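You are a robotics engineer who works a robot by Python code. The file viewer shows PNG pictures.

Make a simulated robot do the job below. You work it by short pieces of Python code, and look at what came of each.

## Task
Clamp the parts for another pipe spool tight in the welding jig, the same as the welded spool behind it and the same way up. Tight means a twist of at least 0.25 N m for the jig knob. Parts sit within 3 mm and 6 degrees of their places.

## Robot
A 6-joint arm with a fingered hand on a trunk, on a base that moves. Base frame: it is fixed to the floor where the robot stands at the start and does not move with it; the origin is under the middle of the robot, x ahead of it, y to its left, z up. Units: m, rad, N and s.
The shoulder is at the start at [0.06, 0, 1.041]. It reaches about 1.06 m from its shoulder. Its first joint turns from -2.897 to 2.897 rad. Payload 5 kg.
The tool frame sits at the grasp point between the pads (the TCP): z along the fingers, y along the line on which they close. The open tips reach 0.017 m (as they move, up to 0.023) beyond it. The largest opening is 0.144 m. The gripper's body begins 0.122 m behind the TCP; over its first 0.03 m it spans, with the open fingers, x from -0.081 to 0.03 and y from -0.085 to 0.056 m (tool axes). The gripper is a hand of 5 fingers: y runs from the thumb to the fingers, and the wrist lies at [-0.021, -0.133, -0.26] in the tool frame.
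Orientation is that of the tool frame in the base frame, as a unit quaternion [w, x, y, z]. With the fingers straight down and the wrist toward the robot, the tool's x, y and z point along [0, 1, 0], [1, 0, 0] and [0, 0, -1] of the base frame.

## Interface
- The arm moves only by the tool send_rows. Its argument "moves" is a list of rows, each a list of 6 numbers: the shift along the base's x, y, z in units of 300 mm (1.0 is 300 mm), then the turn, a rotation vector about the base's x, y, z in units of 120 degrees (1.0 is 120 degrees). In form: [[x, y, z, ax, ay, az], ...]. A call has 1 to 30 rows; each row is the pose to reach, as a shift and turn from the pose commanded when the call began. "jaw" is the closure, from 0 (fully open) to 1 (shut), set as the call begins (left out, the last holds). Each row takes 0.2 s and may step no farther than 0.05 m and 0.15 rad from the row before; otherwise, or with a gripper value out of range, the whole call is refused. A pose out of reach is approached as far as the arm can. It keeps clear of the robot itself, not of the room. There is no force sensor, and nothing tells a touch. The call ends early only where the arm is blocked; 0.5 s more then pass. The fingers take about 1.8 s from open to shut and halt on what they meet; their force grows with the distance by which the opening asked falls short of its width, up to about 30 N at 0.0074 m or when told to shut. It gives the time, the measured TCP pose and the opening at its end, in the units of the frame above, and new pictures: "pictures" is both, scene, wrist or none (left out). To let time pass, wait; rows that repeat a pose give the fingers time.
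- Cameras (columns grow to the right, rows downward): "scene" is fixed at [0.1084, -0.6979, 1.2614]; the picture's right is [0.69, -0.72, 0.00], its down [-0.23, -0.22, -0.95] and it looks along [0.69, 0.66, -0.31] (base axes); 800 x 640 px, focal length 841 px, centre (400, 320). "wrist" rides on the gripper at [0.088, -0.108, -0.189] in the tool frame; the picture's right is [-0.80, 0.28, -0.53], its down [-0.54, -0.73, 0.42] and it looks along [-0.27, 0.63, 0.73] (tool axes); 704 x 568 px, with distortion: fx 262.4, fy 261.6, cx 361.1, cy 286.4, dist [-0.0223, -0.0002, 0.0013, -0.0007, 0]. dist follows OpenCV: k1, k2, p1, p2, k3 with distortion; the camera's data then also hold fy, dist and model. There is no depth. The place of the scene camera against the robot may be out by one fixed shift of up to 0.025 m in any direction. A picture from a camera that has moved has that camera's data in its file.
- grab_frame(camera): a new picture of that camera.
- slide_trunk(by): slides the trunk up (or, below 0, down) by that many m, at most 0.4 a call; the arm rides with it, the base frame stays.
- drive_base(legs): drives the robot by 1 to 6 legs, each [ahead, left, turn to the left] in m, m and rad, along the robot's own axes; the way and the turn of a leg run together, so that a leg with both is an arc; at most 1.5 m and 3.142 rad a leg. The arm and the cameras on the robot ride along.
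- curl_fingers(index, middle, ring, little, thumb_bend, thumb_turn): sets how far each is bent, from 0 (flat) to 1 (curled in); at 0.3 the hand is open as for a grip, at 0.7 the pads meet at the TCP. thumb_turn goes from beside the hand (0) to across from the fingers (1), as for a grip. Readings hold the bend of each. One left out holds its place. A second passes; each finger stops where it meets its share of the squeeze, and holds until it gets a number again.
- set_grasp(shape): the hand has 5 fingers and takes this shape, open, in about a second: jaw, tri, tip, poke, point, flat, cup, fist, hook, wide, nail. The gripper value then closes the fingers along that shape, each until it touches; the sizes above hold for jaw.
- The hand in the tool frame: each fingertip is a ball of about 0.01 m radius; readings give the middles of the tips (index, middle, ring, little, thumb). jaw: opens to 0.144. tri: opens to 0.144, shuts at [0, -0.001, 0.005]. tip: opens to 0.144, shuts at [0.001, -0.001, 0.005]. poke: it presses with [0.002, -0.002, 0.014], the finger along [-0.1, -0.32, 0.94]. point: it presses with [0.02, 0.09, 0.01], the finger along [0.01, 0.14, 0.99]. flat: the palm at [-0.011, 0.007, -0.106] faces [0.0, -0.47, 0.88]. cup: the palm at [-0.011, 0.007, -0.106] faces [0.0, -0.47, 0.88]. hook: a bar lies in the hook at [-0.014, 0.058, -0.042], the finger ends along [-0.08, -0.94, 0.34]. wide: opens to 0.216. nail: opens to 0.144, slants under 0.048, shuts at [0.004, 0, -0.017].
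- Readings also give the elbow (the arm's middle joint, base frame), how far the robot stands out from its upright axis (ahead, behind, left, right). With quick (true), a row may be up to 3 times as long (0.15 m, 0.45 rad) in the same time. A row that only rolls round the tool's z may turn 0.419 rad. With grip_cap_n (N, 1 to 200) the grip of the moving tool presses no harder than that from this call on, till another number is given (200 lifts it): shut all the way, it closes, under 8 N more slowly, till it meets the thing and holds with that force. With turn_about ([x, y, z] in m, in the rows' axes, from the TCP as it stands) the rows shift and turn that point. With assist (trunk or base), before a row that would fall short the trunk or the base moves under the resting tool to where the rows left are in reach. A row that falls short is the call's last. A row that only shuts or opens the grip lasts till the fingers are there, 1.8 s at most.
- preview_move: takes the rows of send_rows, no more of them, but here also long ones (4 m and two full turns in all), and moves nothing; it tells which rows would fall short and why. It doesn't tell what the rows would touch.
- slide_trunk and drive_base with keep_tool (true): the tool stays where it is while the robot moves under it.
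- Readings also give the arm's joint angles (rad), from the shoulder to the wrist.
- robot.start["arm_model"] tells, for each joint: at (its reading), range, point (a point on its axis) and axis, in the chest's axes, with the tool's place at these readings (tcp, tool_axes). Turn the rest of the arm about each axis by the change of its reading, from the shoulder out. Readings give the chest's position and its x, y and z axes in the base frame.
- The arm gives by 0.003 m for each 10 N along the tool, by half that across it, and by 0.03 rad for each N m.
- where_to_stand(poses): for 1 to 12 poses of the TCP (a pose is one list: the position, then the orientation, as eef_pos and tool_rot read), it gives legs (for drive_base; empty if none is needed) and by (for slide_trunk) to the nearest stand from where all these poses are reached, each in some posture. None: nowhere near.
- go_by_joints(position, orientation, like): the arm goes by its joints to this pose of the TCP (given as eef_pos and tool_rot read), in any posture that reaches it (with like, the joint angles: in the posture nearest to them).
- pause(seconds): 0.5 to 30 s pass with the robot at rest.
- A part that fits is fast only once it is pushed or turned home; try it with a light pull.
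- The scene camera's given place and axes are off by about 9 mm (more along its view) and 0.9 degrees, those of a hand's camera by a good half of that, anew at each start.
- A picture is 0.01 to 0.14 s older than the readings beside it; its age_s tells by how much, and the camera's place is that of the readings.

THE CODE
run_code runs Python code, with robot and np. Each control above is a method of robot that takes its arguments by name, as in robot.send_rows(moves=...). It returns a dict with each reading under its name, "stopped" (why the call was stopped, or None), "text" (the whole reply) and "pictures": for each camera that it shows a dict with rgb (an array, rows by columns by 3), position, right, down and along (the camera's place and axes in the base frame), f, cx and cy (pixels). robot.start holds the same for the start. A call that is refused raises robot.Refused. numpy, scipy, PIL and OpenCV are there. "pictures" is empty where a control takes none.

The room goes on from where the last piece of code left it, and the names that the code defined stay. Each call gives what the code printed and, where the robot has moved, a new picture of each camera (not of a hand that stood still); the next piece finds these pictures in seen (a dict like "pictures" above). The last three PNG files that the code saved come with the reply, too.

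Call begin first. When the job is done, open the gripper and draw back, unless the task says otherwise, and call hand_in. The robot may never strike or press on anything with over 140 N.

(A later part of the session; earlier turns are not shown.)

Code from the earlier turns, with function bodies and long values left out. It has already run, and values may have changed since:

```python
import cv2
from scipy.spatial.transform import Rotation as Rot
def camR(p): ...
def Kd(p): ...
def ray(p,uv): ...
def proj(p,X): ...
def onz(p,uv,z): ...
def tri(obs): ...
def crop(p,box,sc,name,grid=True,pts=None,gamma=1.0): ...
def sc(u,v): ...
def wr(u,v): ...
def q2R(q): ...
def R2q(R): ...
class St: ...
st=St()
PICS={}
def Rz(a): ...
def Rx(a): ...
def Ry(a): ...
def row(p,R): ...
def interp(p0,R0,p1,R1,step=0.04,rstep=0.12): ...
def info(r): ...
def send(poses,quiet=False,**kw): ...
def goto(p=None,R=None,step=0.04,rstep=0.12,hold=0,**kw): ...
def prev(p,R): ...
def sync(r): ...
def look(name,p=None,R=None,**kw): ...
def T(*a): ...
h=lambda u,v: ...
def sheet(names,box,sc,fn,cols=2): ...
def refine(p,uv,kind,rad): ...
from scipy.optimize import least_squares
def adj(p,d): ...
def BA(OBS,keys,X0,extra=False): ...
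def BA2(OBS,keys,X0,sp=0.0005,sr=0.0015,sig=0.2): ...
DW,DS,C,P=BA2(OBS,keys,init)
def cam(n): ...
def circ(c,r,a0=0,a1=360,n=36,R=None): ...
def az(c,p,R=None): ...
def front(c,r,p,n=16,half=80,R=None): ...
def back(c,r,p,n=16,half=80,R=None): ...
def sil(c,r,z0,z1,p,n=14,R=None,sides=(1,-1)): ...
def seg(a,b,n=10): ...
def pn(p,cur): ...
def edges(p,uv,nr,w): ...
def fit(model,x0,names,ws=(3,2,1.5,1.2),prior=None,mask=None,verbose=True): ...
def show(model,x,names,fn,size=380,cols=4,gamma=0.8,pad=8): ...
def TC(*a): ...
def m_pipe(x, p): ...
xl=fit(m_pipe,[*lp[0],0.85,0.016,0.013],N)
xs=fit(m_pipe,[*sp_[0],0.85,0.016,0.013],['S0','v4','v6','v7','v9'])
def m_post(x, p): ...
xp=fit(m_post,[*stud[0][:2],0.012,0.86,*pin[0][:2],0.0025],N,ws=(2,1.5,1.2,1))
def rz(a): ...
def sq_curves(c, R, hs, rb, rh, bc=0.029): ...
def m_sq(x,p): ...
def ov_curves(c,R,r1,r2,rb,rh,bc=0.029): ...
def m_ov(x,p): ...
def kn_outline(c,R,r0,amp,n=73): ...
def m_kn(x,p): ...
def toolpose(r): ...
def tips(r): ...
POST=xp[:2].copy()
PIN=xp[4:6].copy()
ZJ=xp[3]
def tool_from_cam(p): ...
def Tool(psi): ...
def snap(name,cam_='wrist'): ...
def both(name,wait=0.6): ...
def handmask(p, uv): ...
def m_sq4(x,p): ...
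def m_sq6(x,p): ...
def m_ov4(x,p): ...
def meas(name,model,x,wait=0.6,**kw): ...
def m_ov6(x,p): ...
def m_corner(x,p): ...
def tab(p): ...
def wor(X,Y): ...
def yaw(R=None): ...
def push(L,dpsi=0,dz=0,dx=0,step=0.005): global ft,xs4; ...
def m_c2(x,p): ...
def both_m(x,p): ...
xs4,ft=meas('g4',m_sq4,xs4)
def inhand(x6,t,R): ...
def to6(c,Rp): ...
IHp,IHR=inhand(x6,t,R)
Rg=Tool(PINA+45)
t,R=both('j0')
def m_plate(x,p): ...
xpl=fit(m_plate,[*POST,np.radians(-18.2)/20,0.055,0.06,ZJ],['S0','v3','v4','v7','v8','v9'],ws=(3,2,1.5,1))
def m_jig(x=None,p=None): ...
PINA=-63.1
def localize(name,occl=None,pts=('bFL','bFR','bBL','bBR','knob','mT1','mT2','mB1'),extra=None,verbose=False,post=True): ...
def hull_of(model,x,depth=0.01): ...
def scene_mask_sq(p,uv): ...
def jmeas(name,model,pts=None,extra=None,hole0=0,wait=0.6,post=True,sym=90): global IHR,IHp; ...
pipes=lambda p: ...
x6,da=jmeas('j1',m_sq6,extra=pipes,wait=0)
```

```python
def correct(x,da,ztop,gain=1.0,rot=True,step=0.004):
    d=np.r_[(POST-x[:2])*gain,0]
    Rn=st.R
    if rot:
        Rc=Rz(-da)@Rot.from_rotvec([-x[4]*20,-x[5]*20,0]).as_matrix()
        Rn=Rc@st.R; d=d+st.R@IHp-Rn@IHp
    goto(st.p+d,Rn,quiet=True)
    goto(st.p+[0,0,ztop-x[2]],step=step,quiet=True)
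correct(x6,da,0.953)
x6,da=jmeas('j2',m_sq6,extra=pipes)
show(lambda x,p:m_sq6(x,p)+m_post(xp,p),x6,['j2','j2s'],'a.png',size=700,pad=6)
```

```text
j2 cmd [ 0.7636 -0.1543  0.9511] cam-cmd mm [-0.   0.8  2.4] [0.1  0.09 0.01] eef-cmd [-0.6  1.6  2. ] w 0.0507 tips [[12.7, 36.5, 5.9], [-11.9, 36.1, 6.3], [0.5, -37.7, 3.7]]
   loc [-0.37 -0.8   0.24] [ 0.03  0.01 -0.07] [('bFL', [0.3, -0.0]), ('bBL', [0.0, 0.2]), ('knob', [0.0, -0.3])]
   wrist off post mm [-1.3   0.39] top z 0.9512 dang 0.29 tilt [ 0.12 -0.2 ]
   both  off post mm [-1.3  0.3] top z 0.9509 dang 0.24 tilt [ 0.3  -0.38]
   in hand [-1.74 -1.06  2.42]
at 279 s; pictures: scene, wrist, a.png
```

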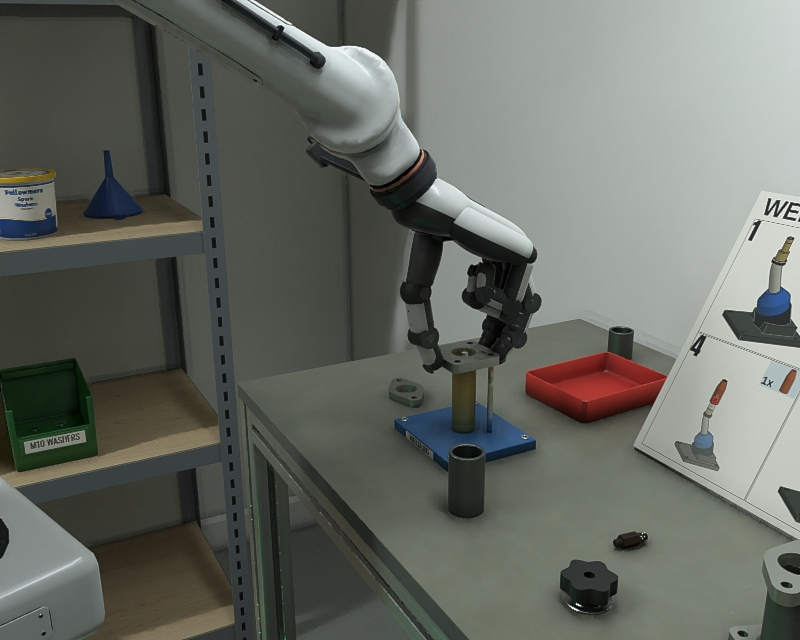

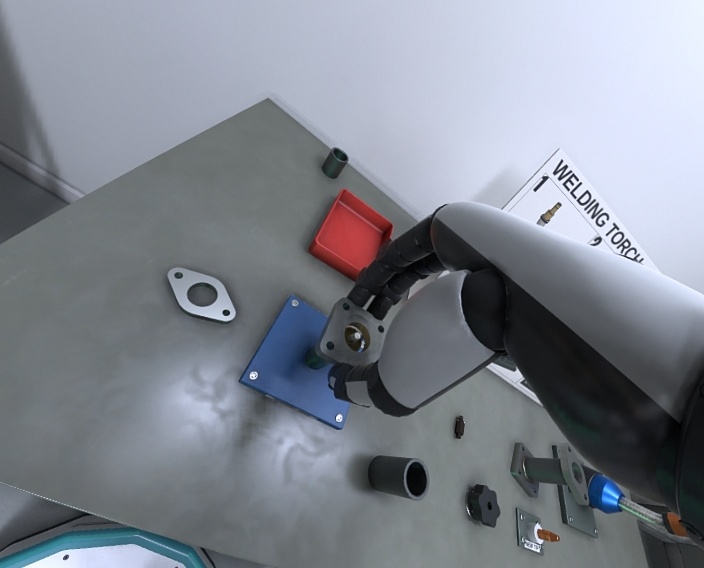

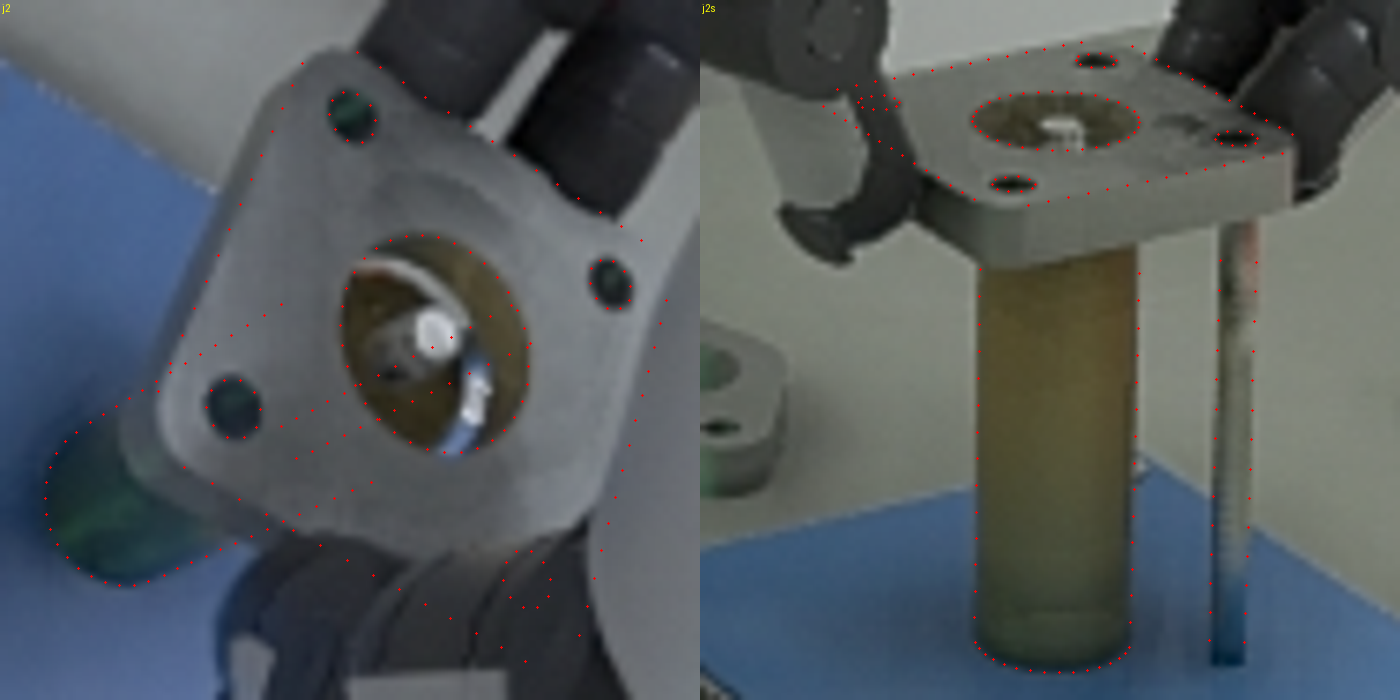

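```python
for i in range(4):
    goto(st.p+np.r_[(POST-x6[:2])*0.8,0],quiet=True)
    x6,da=jmeas('j3',m_sq6,extra=pipes)
    if np.linalg.norm(x6[:2]-POST)<0.0005: break
```

```text
j3 cmd [ 0.7646 -0.1545  0.9511] cam-cmd mm [-0.3  0.1  1.4] [0.07 0.05 0.  ] eef-cmd [-0.3  1.2  2.4] w 0.0507 tips [[12.7, 36.5, 5.9], [-11.9, 36.1, 6.3], [0.5, -37.7, 3.7]]
   loc [-0.16 -0.66 -0.61] [-0.   -0.01 -0.08] [('bFL', [0.3, -0.1]), ('bBL', [-0.0, 0.1]), ('knob', [-0.0, -0.2])]
   wrist off post mm [-1.46 -0.06] top z 0.9512 dang 0.33 tilt [ 0.27 -0.11]
   both  off post mm [-1.22 -0.44] top z 0.9505 dang 0.27 tilt [ 0.09 -0.32]
   in hand [-1.56 -1.32  1.99]
j3 cmd [ 0.7656 -0.1542  0.9511] cam-cmd mm [0.4 1.4 2.2] [0.02 0.1  0.05] eef-cmd [0.5 0.9 3. ] w 0.0507 tips [[12.7, 36.5, 5.9], [-11.9, 36.1, 6.3], [0.5, -37.7, 3.7]]
   loc [ 0.62 -0.02 -0.26] [ 0.02 -0.02 -0.01] [('bFL', [0.3, -0.0]), ('bFR', [0.0, -0.2]), ('bBL', [0.0, 0.1]), ('knob', [-0.1, -0.3])]
   wrist off post mm [0.13 0.41] top z 0.9515 dang 0.30 tilt [ 0.12 -0.18]
   both  off post mm [0.19 0.27] top z 0.9512 dang 0.22 tilt [ 0.12 -0.38]
   in hand [-1.7  -1.13  2.31]
at 281 s; pictures: scene, wrist
```

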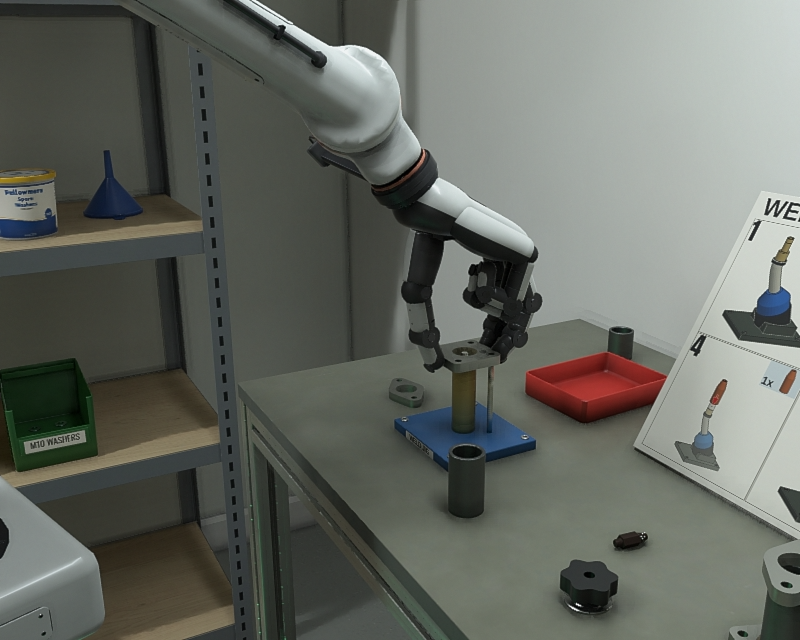

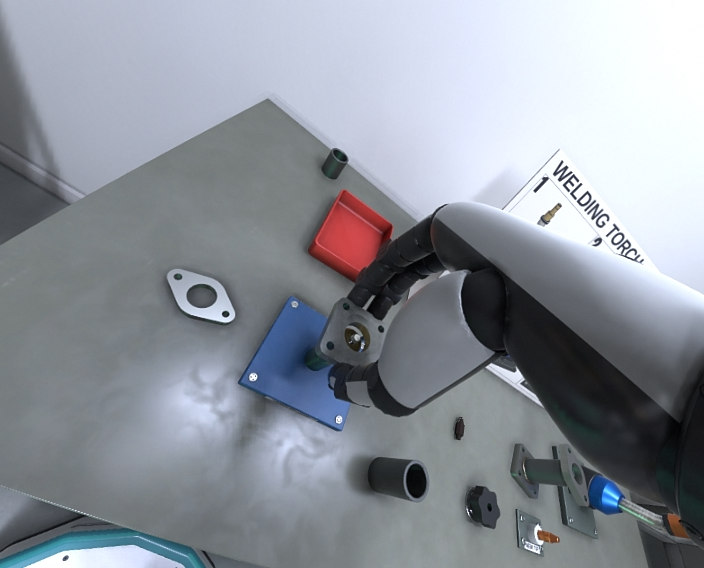

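```python
goto(st.p+[0,0,-0.006],step=0.001,quiet=True)
x6,da=jmeas('j4',m_sq6,extra=pipes)
show(lambda x,p:m_sq6(x,p)+m_post(xp,p),x6,['j4','j4s'],'a.png',size=700,pad=6)
```

```text
j4 cmd [ 0.7656 -0.1542  0.9451] cam-cmd mm [-0.5  0.4  1.2] [ 0.07  0.12 -0.11] eef-cmd [0.7 0.9 1.2] w 0.0508 tips [[12.7, 36.7, 5.2], [-12.0, 35.9, 5.9], [0.5, -37.7, 3.7]]
   loc [-0.21 -0.91  0.39] [ 0.06 -0.01 -0.1 ] [('bFL', [0.2, 0.0]), ('bBL', [0.1, 0.1]), ('knob', [0.0, -0.2])]
   wrist off post mm [0.3 0.1] top z 0.9439 dang 0.77 tilt [-0.53 -0.2 ]
   both  off post mm [0.33 0.02] top z 0.9437 dang 0.69 tilt [-0.65 -0.23]
   in hand [-1.65 -1.33  2.54]
at 283 s; pictures: scene, wrist, a.png
```

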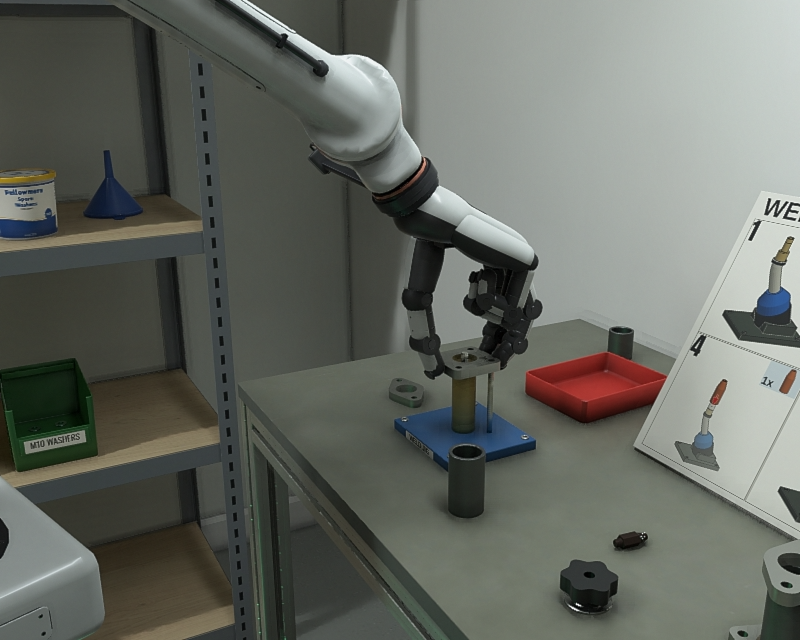

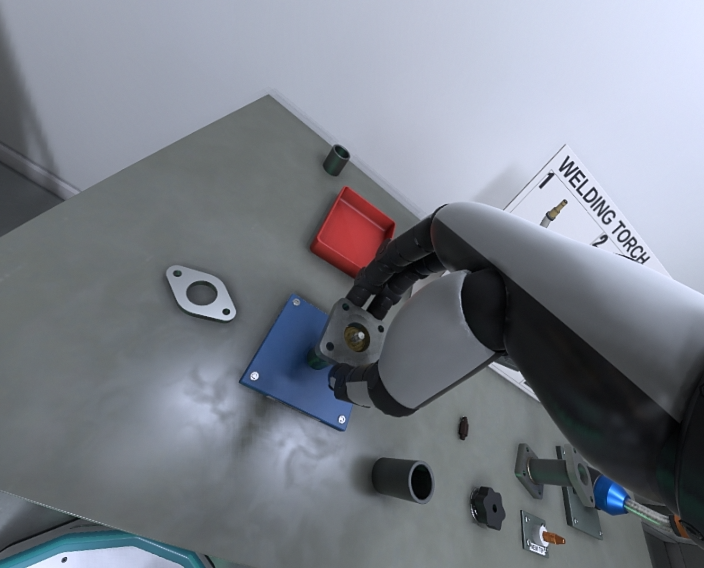

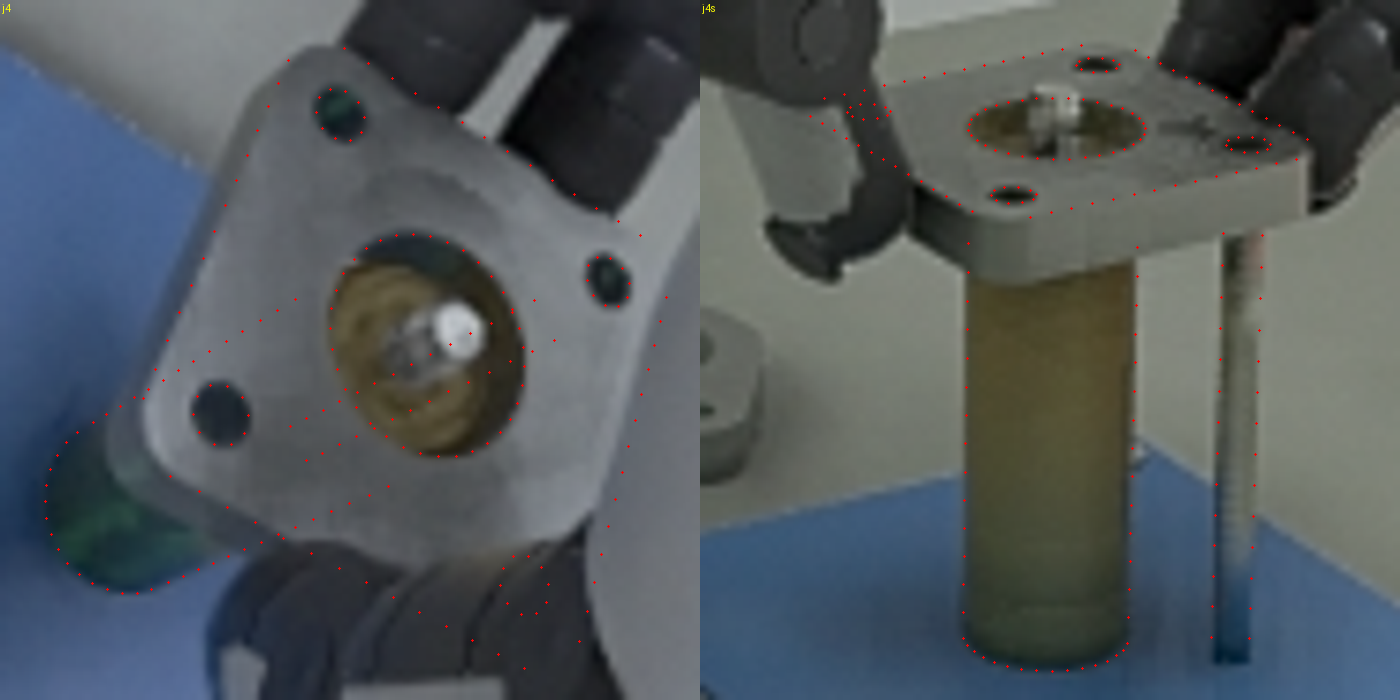

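```python
for dz in (0.008,0.012,0.015):
    z0=x6[2]
    goto(st.p+[0,0,-dz],step=0.002,quiet=True)
    x6,da=jmeas('j5',m_sq6,extra=pipes,post=False)
    if z0-x6[2]<dz-0.003 or np.abs(np.degrees(x6[4:]*20)).max()>2.5: print('CHECK'); break
show(lambda x,p:m_sq6(x,p)+m_post(xp,p),x6,['j5','j5s'],'a.png',size=700,pad=16)
print(st.last['fingertips'])
```

```text
j5 cmd [ 0.7656 -0.1542  0.9371] cam-cmd mm [-1.1 -0.1  2.6] [0.05 0.16 0.  ] eef-cmd [0.9 0.8 0.4] w 0.0508 tips [[12.7, 36.7, 5.2], [-12.0, 35.9, 5.9], [0.5, -37.7, 3.7]]
   loc [-1.39 -0.67  1.02] [ 0.06 -0.01 -0.02] [('bFL', [0.3, -0.1]), ('bBL', [0.1, 0.1]), ('knob', [-0.0, -0.3])]
   wrist off post mm [0.21 0.48] top z 0.9356 dang 0.21 tilt [-0.54 -0.2 ]
   both  off post mm [0.14 0.49] top z 0.9355 dang 0.02 tilt [-0.45 -0.21]
   in hand [-1.4  -1.    2.91]
j5 cmd [ 0.7656 -0.1542  0.9251] cam-cmd mm [ 1.3 -1.1  0.9] [0.07 0.07 0.02] eef-cmd [-0.   0.4  1.2] w 0.0508 tips [[12.7, 36.7, 5.2], [-12.0, 35.9, 5.9], [0.5, -37.7, 3.7]]
   loc [-1.13  0.46 -0.95] [-0.    0.01 -0.07] [('bFL', [0.3, 0.1]), ('bBL', [0.1, 0.2]), ('knob', [0.0, 0.0])]
   wrist off post mm [ 0.16 -0.  ] top z 0.9232 dang 0.18 tilt [ 0.4  -0.56]
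   both  off post mm [ 0.21 -0.14] top z 0.9231 dang 0.06 tilt [-0.41 -0.26]
   in hand [-1.18 -1.32  2.8 ]
j5 cmd [ 0.7656 -0.1542  0.9101] cam-cmd mm [-1.2  1.2  0.3] [0.1  0.15 0.04] eef-cmd [-0.4  1.4  0.9] w 0.0508 tips [[12.7, 36.7, 5.2], [-12.0, 35.9, 5.9], [0.5, -37.7, 3.7]]
   loc [ 0.62 -1.2   0.17] [ 0.04  0.01 -0.  ] [('bFL', [0.3, -0.1]), ('bBL', [0.0, 0.1]), ('knob', [-0.1, -0.4])]
   wrist off post mm [-0.11  0.96] top z 0.9074 dang 0.27 tilt [ 3.84 -0.86]
   both  off post mm [-0.74  1.48] top z 0.9085 dang -0.14 tilt [3.84 1.15]
   in hand [-1.11 -1.32  3.87]
CHECK
[[0.0127, 0.0367, 0.0052], [-0.012, 0.0359, 0.0059], [-0.0353, -0.0056, -0.0932], [-0.0518, -0.0083, -0.0999], [0.0005, -0.0377, 0.0037]]
at 289 s; pictures: scene, wrist, a.png
```

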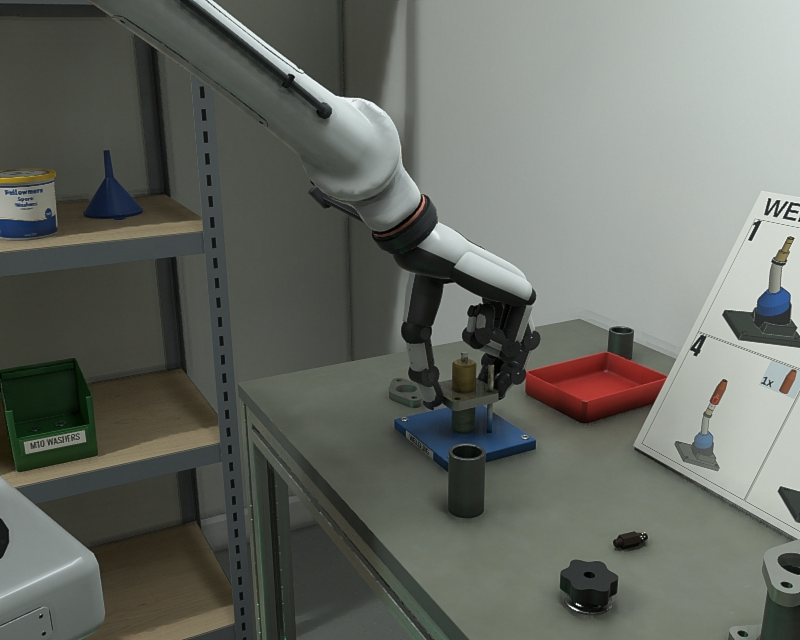

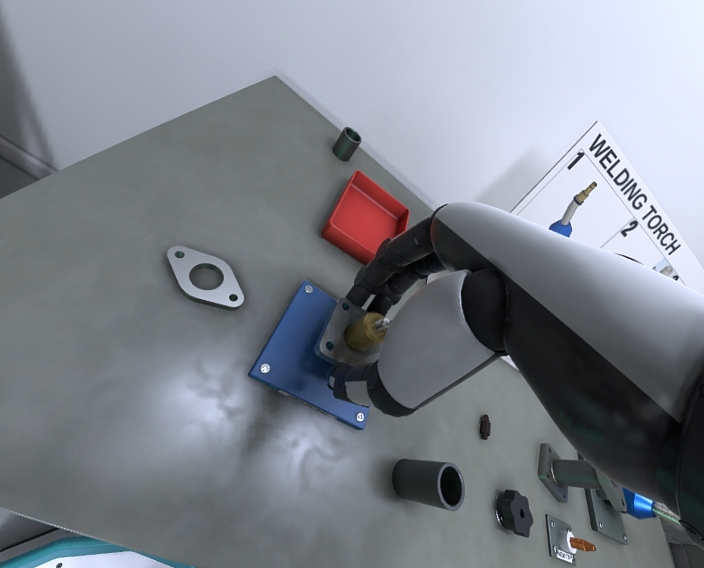

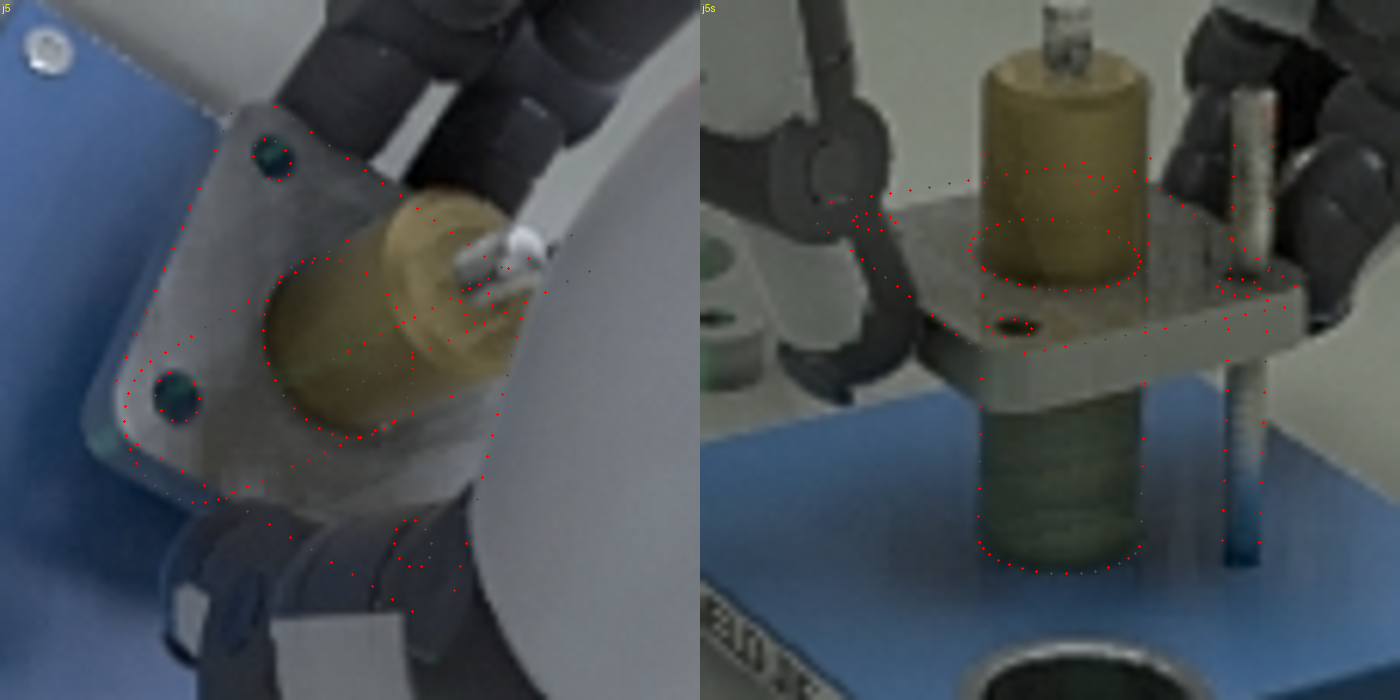

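```python
for z in (0.898,0.887,0.879):
    goto(np.r_[st.p[:2],z],step=0.002,quiet=True)
    t,R=both('j6_%d'%(z*1000))
    p=PICS['j6_%d'%(z*1000)]
    print('   holes',refine(p,(330.5,346),'hole',4).round(1),refine(p,(346.5,307),'hole',3.5).round(1),'ring',st.last['fingertips'][2])
    if t[2]-z>0.0045: print('CHECK'); break
p=PICS['j4'];print('ref',refine(p,(330.5,346),'hole',4).round(1),refine(p,(346.5,307),'hole',3.5).round(1))
crop(cam('j6_%ds'%(z*1000)),(390,320,550,470),6,'a.png',gamma=0.6)
```

```text
j6_898 cmd [ 0.7656 -0.1542  0.898 ] cam-cmd mm [0.2 1.3 1.2] [0.04 0.12 0.04] eef-cmd [0.6 0.8 1.4] w 0.0509 tips [[11.9, 35.6, 6.2], [-12.0, 35.9, 5.9], [1.0, -38.4, 3.7]]
   holes [328.9 345. ] [345.9 307. ] ring [-0.0353, -0.0056, -0.0932]
j6_887 cmd [ 0.7656 -0.1542  0.887 ] cam-cmd mm [0.7 1.4 1.4] [0.05 0.07 0.07] eef-cmd [0.2 2.1 1.8] w 0.0508 tips [[11.9, 35.6, 6.2], [-12.0, 35.9, 5.9], [0.6, -38.1, 3.8]]
   holes [329.4 345.8] [346.1 307.8] ring [-0.0353, -0.0056, -0.0932]
j6_879 cmd [ 0.7656 -0.1542  0.879 ] cam-cmd mm [0.5 1.7 1.3] [0.18 0.06 0.01] eef-cmd [0.6 2.4 1.7] w 0.0508 tips [[11.9, 35.6, 6.2], [-12.0, 35.9, 5.9], [0.6, -38.1, 3.8]]
   holes [329.7 346.1] [346.2 307.9] ring [-0.0353, -0.0056, -0.0932]
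ref [329.7 345.9] [345.1 306.9]
at 295 s; pictures: scene, wrist, a.png
```

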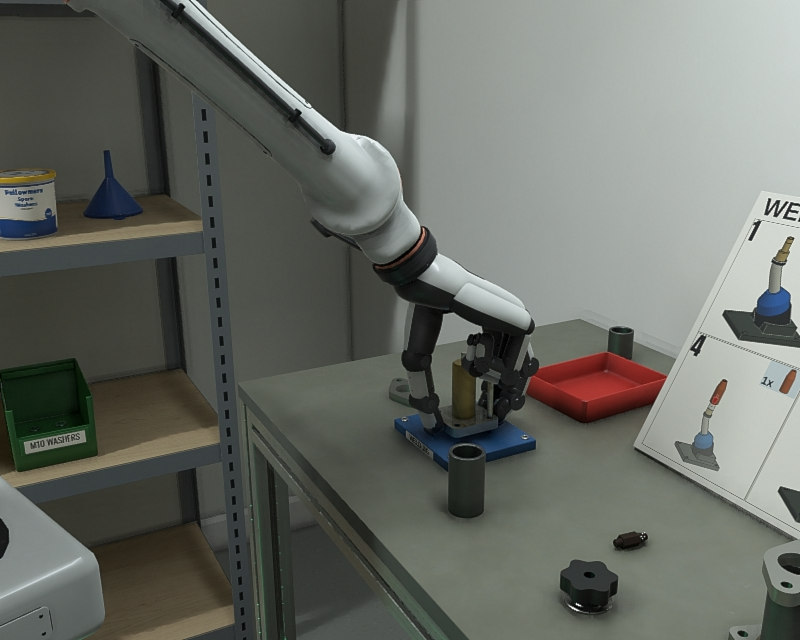

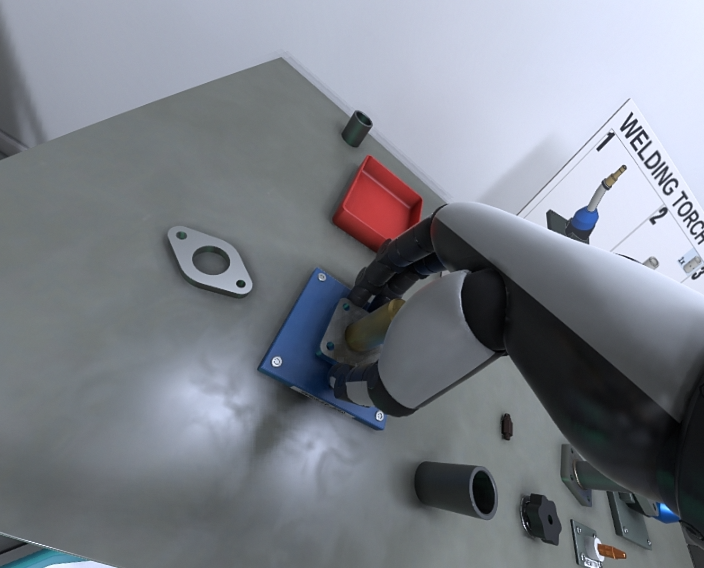

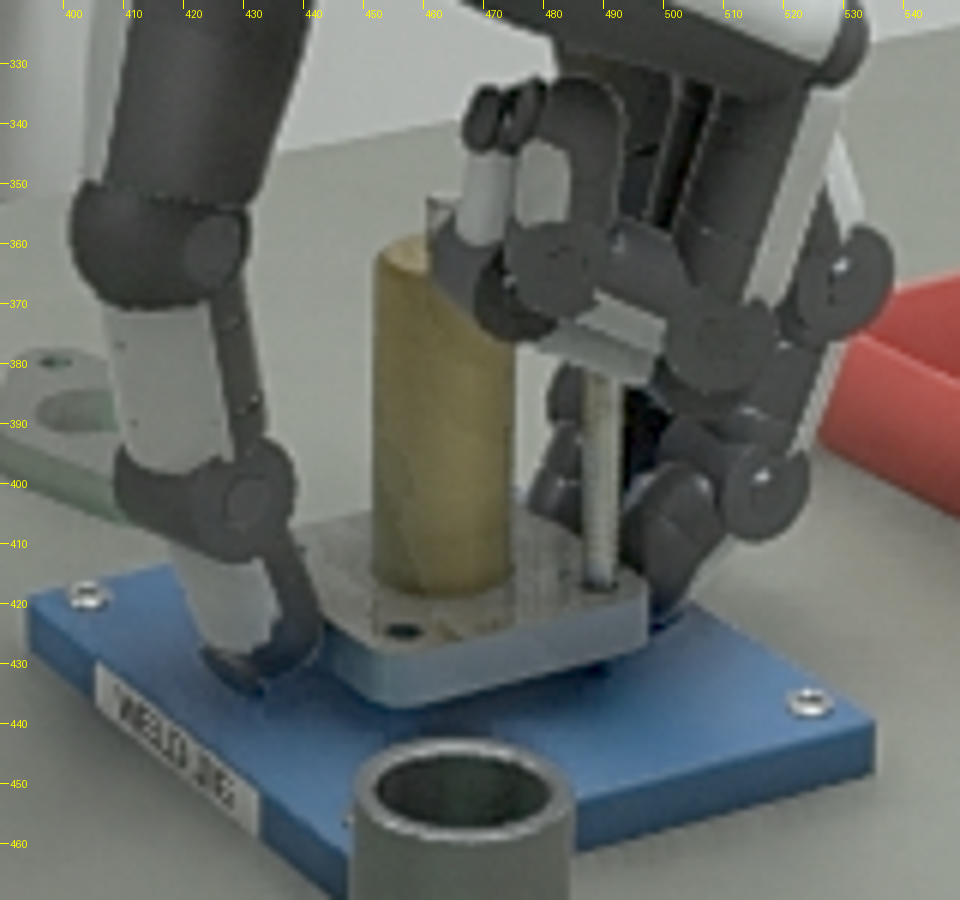

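```python
goto(np.r_[st.p[:2],0.8768],step=0.002,quiet=True)
goto(jaw=1.0,grip_cap_n=2,hold=6,quiet=True)
t,R=both('j7')
goto(jaw=0.53,hold=5,quiet=True,grip_cap_n=200)
t,R=both('j8')
goto(st.p+[0,0,0.03],step=0.006,quiet=True)
goto(st.p+[0,0,0.09],step=0.015,quiet=True)
t,R=both('j9')
sheet(['j7s','j8s','j9s'],(390,340,550,470),4,'a.png')
```

```text
j7 cmd [ 0.7656 -0.1542  0.8768] cam-cmd mm [-0.   1.8  3.2] [ 0.13  0.29 -0.  ] eef-cmd [0.4 0.8 3.5] w 0.0531 tips [[12.9, 36.8, 6.0], [-12.4, 38.2, 5.7], [0.3, -39.2, 4.3]]
j8 cmd [ 0.7656 -0.1542  0.8768] cam-cmd mm [0.1 0.6 2.4] [ 0.07  0.16 -0.05] eef-cmd [0.3 0.8 3.1] w 0.0686 tips [[12.7, 42.3, 5.4], [-12.0, 43.6, 5.1], [0.2, -45.2, 3.7]]
j9 cmd [ 0.7656 -0.1542  0.9968] cam-cmd mm [-0.2  0.   0.8] [-0.02  0.04  0.01] eef-cmd [0.4 1.5 2.7] w 0.0689 tips [[12.1, 44.3, 4.8], [-12.0, 43.6, 5.1], [0.2, -45.2, 3.7]]
at 305 s; pictures: scene, wrist, a.png
```

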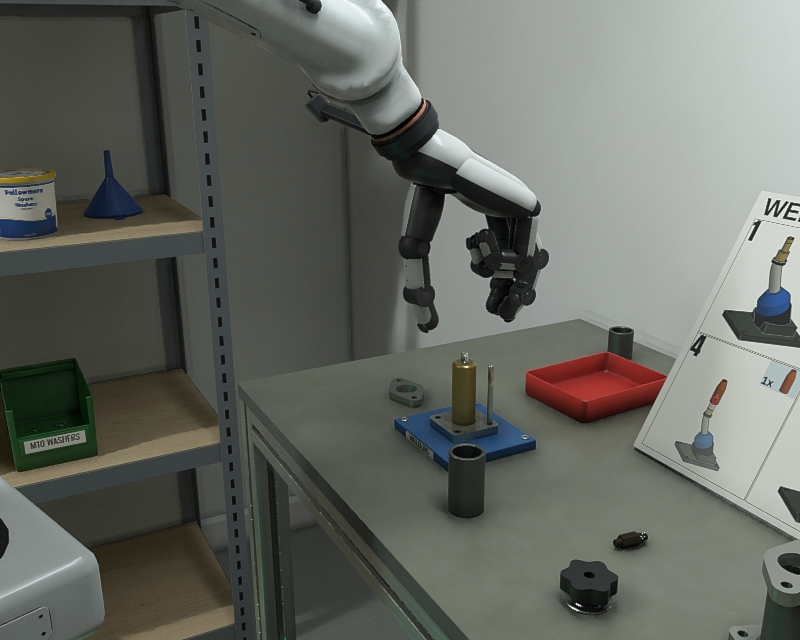

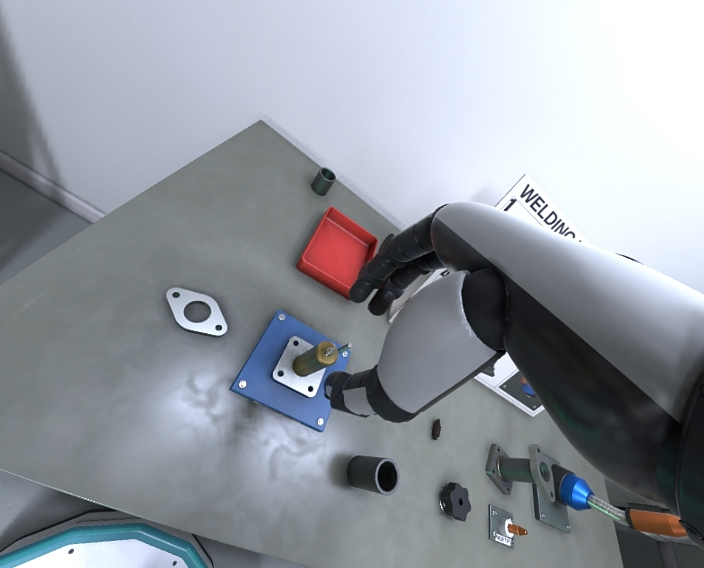

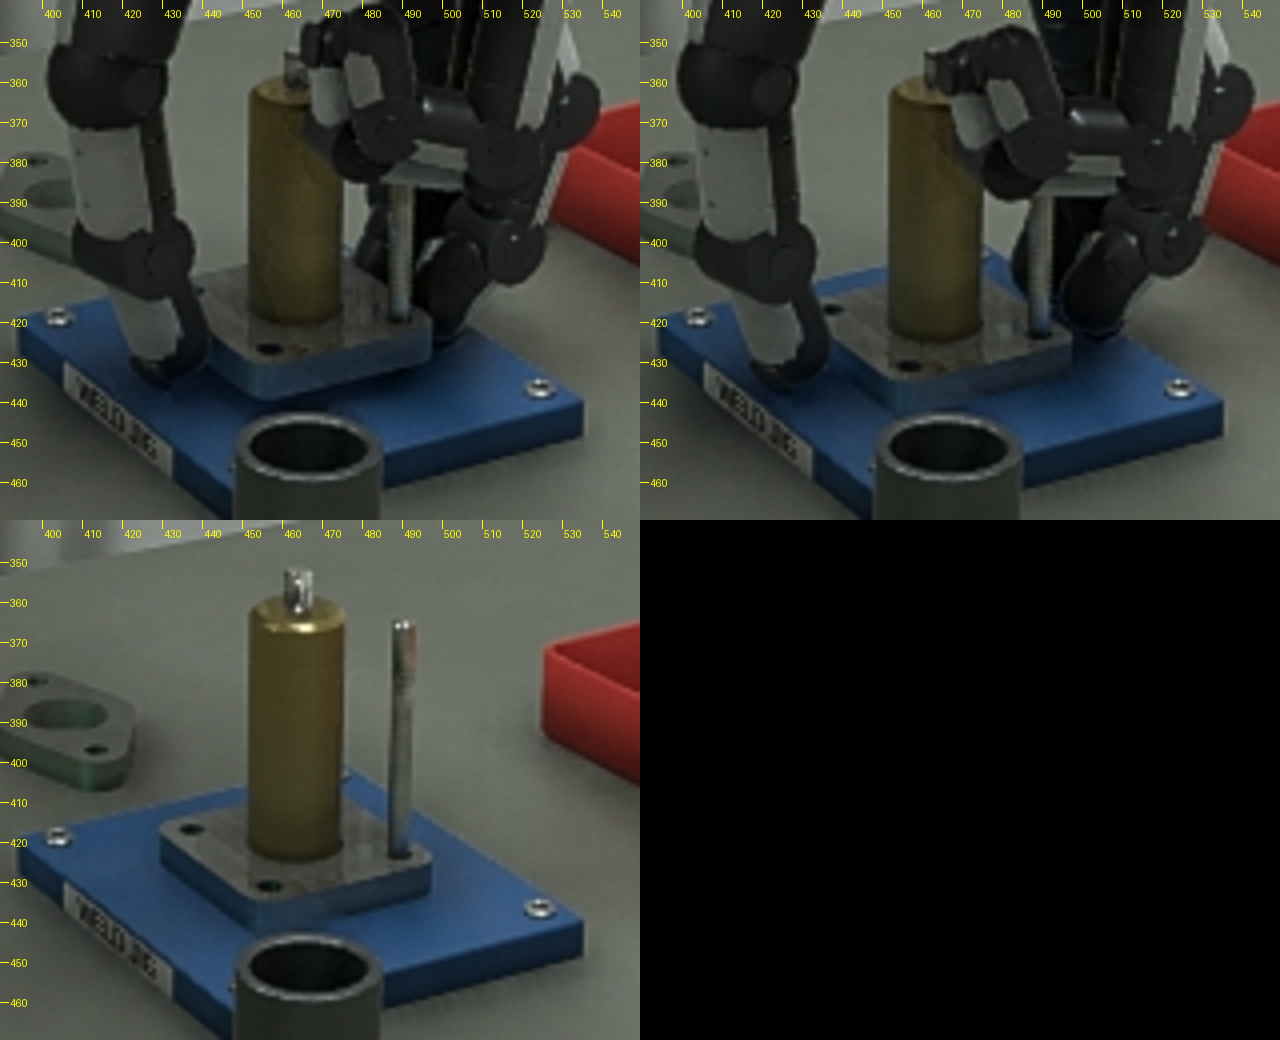

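```python
localize('j9',extra=pipes,verbose=True,post=False)
xx=fit(m_sq4,[*POST,0.87,np.radians(PINA)/20],['j9','j9s'],mask=handmask); print('square on jig',(xx[:2]-POST)*1000,xx[2],np.degrees(xx[3]*20))
Rg=Tool(20)
LP=xl[:2]
pg=np.r_[LP,0]-Rg@[0,0.001,0]
goto(pg+[0,0,1.0],Rg,quiet=True)
goto(pg+[0,0,0.935],step=0.015,quiet=True)
PR=(0.0167,0.0134)
def pipe_curves(c,R,p):
    b=c+R@[0,0,-0.06]
    if p is None: return [circ(c,PR[0],R=R),circ(b,PR[0],R=R)]
    return [circ(c,PR[0],R=R),circ(c,PR[1],R=R),front(b,PR[0],p,R=R)]+sil(c,PR[0],-0.057,-0.003,p,R=R,n=20)
def m_p3(x,p): return pipe_curves(np.array(x[:3]),np.eye(3),p)
t,R=both('l0')
xq=fit(m_p3,xl[:3],['l0'],mask=handmask); ft=R.T@(xq-t); print('in tool',ft*1000)
show(m_p3,xq,['l0','l0s'],'a.png',size=600,pad=16)
```

```text
loc [ 0.1  -1.28 -0.71] [ 0.02 -0.04 -0.05] [('bFL', [0.2, -0.0]), ('bFR', [0.1, -0.0]), ('bBL', [0.2, 0.1]), ('bBR', [-0.1, 0.3]), ('knob', [-0.0, -0.0])]
fit [ 0.7645 -0.1547  0.8703 -0.0549] med|r| 0.11 n 220
square on jig [0.242  0.1131] 0.8703491244271659 -62.906159773706115
l0 cmd [ 0.6515 -0.2531  0.935 ] cam-cmd mm [0.8 1.8 1.6] [-0.12  0.11 -0.05] eef-cmd [-0.2  0.9  1.9] w 0.069 tips [[12.1, 44.3, 4.8], [-12.0, 43.6, 5.1], [0.2, -45.2, 3.7]]
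fit [ 0.653  -0.2527  0.9077] med|r| 0.13 n 125
in tool [-1.5588  0.3463 28.8495]
at 310 s; pictures: scene, wrist, a.png
```

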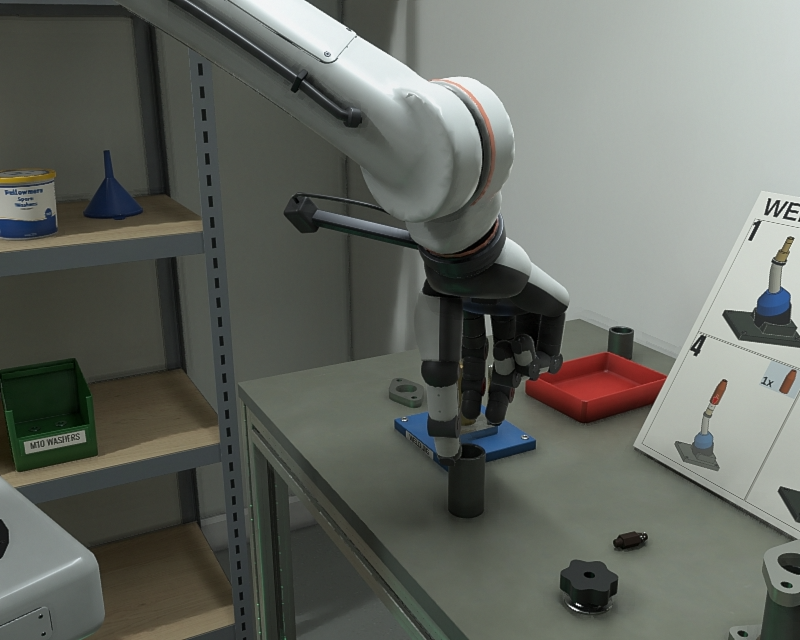

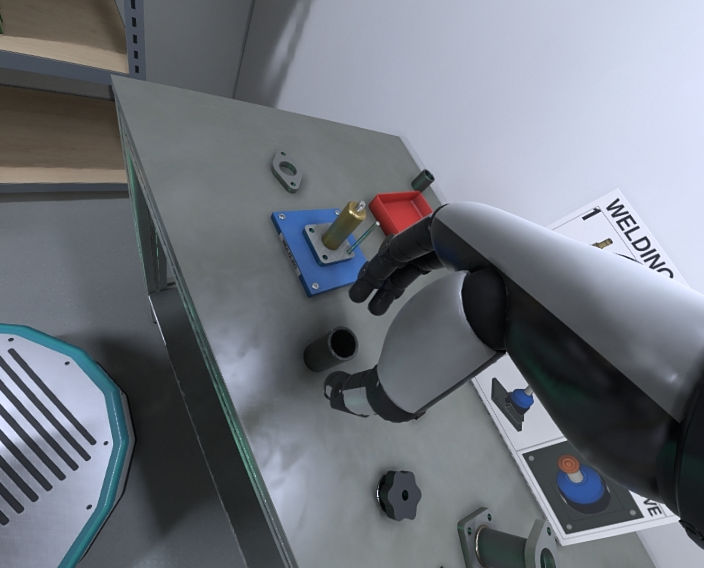

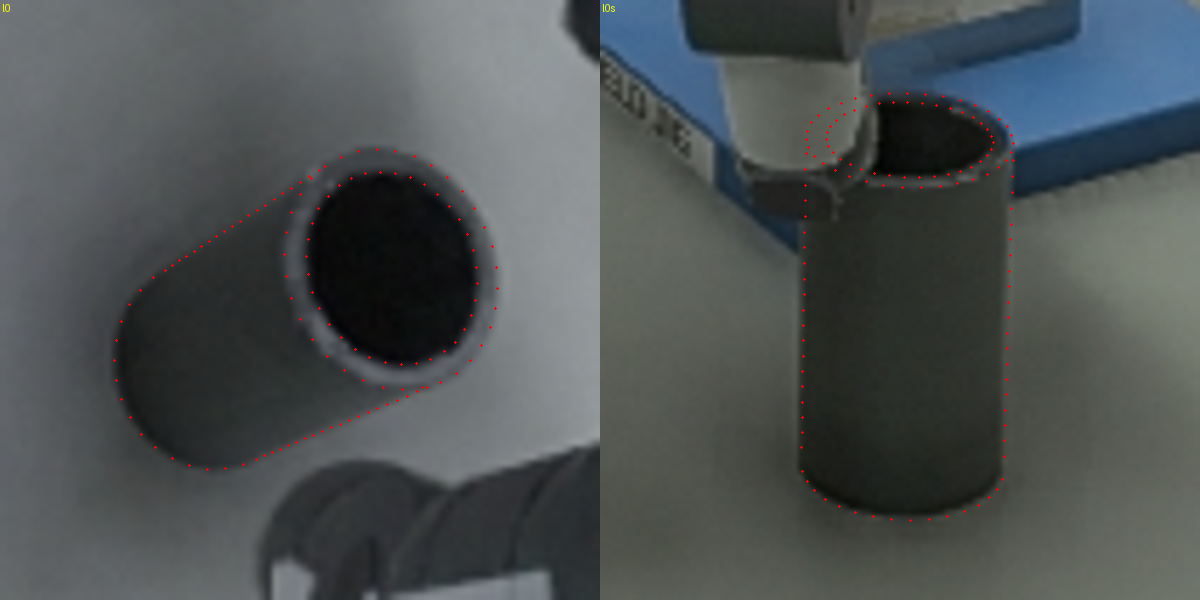

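```python
goto(st.p+st.R@[ft[0],ft[1]-0.001,ft[2]+0.007],step=0.008,quiet=True,jaw=0.62)
t,R=both('l1')
xq=fit(m_p3,xq,['l1'],mask=handmask); ft=R.T@(xq-t); print('in tool',ft*1000)
goto(st.p+st.R@[ft[0],ft[1]-0.001,0],quiet=True)
goto(jaw=0.74,hold=4,quiet=True)
t,R=both('l2')
xq=fit(m_p3,xq,['l2'],mask=handmask); ft=R.T@(xq-t); print('in tool',ft*1000)
goto(jaw=1.0,grip_cap_n=6,hold=6,quiet=True)
goto(jaw=1.0,grip_cap_n=14,hold=3,quiet=True)
t,R=both('l3')
xq=fit(m_p3,xq,['l3'],mask=handmask); ft=R.T@(xq-t); print('in tool',ft*1000)
goto(st.p+[0,0,0.012],step=0.003,quiet=True)
t,R=both('l4')
def m_p6(x,p): return pipe_curves(np.array(x[:3]),Rot.from_rotvec([x[4]*20,x[5]*20,0]).as_matrix(),p)
HM=[(328,385),(335,352),(378,350),(388,328),(372,322),(360,310),(345,305),(362,262),(440,200),(704,300),(704,568),(400,430),(330,405)]
xq6=fit(m_p6,np.r_[xq+[0,0,0.012],0,0,0],['l4','l4s'],mask=handmask,prior=[.01,.01,.01,.001,.01,.01]); print(R.T@(xq6[:3]-t)*1000,np.degrees(xq6[4:]*20))
show(m_p6,xq6,['l4','l4s'],'a.png',size=700,pad=22)
```

```text
l1 cmd [ 0.6514 -0.2548  0.8992] cam-cmd mm [1.8 1.4 2. ] [-0.07  0.04 -0.11] eef-cmd [1.1 2.  1.1] w 0.0537 tips [[12.9, 37.2, 6.0], [-11.9, 36.3, 4.5], [0.2, -39.0, 3.8]]
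fit [ 0.6546 -0.2536  0.9085] med|r| 0.21 n 118
in tool [-0.6343  1.2326 -7.328 ]
l2 cmd [ 0.6518 -0.2553  0.8992] cam-cmd mm [1.6 1.4 1.8] [-0.14  0.07 -0.04] eef-cmd [0.5 1.2 0.8] w 0.0394 tips [[12.4, 28.6, 5.6], [-11.8, 29.2, 4.7], [-0.4, -29.4, 4.1]]
fit [ 0.6558 -0.2523  0.9074] med|r| 0.16 n 109
in tool [ 0.676   2.7118 -6.4911]
l3 cmd [ 0.6518 -0.2553  0.8992] cam-cmd mm [1.6 1.4 1.6] [-0.15  0.07 -0.04] eef-cmd [0.5 1.2 0.7] w 0.0265 tips [[11.4, 24.5, 5.2], [-12.3, 20.6, 6.2], [0.0, -22.9, 4.3]]
fit [ 0.6531 -0.2523  0.9086] med|r| 0.19 n 114
in tool [ 1.6109  0.2149 -7.8665]
l4 cmd [ 0.6518 -0.2553  0.9112] cam-cmd mm [-0.1  2.   1.3] [-0.15  0.14 -0.09] eef-cmd [0.9 2.1 0.5] w 0.025 tips [[13.0, 22.9, 5.2], [-12.3, 18.9, 5.0], [0.0, -22.9, 4.3]]
fit [ 0.6509 -0.2516  0.9202  0.      0.0001 -0.0003] med|r| 0.19 n 175
[ 1.8116 -0.1835 -7.8137] [ 0.1628 -0.3176]
at 320 s; pictures: scene, wrist, a.png
```

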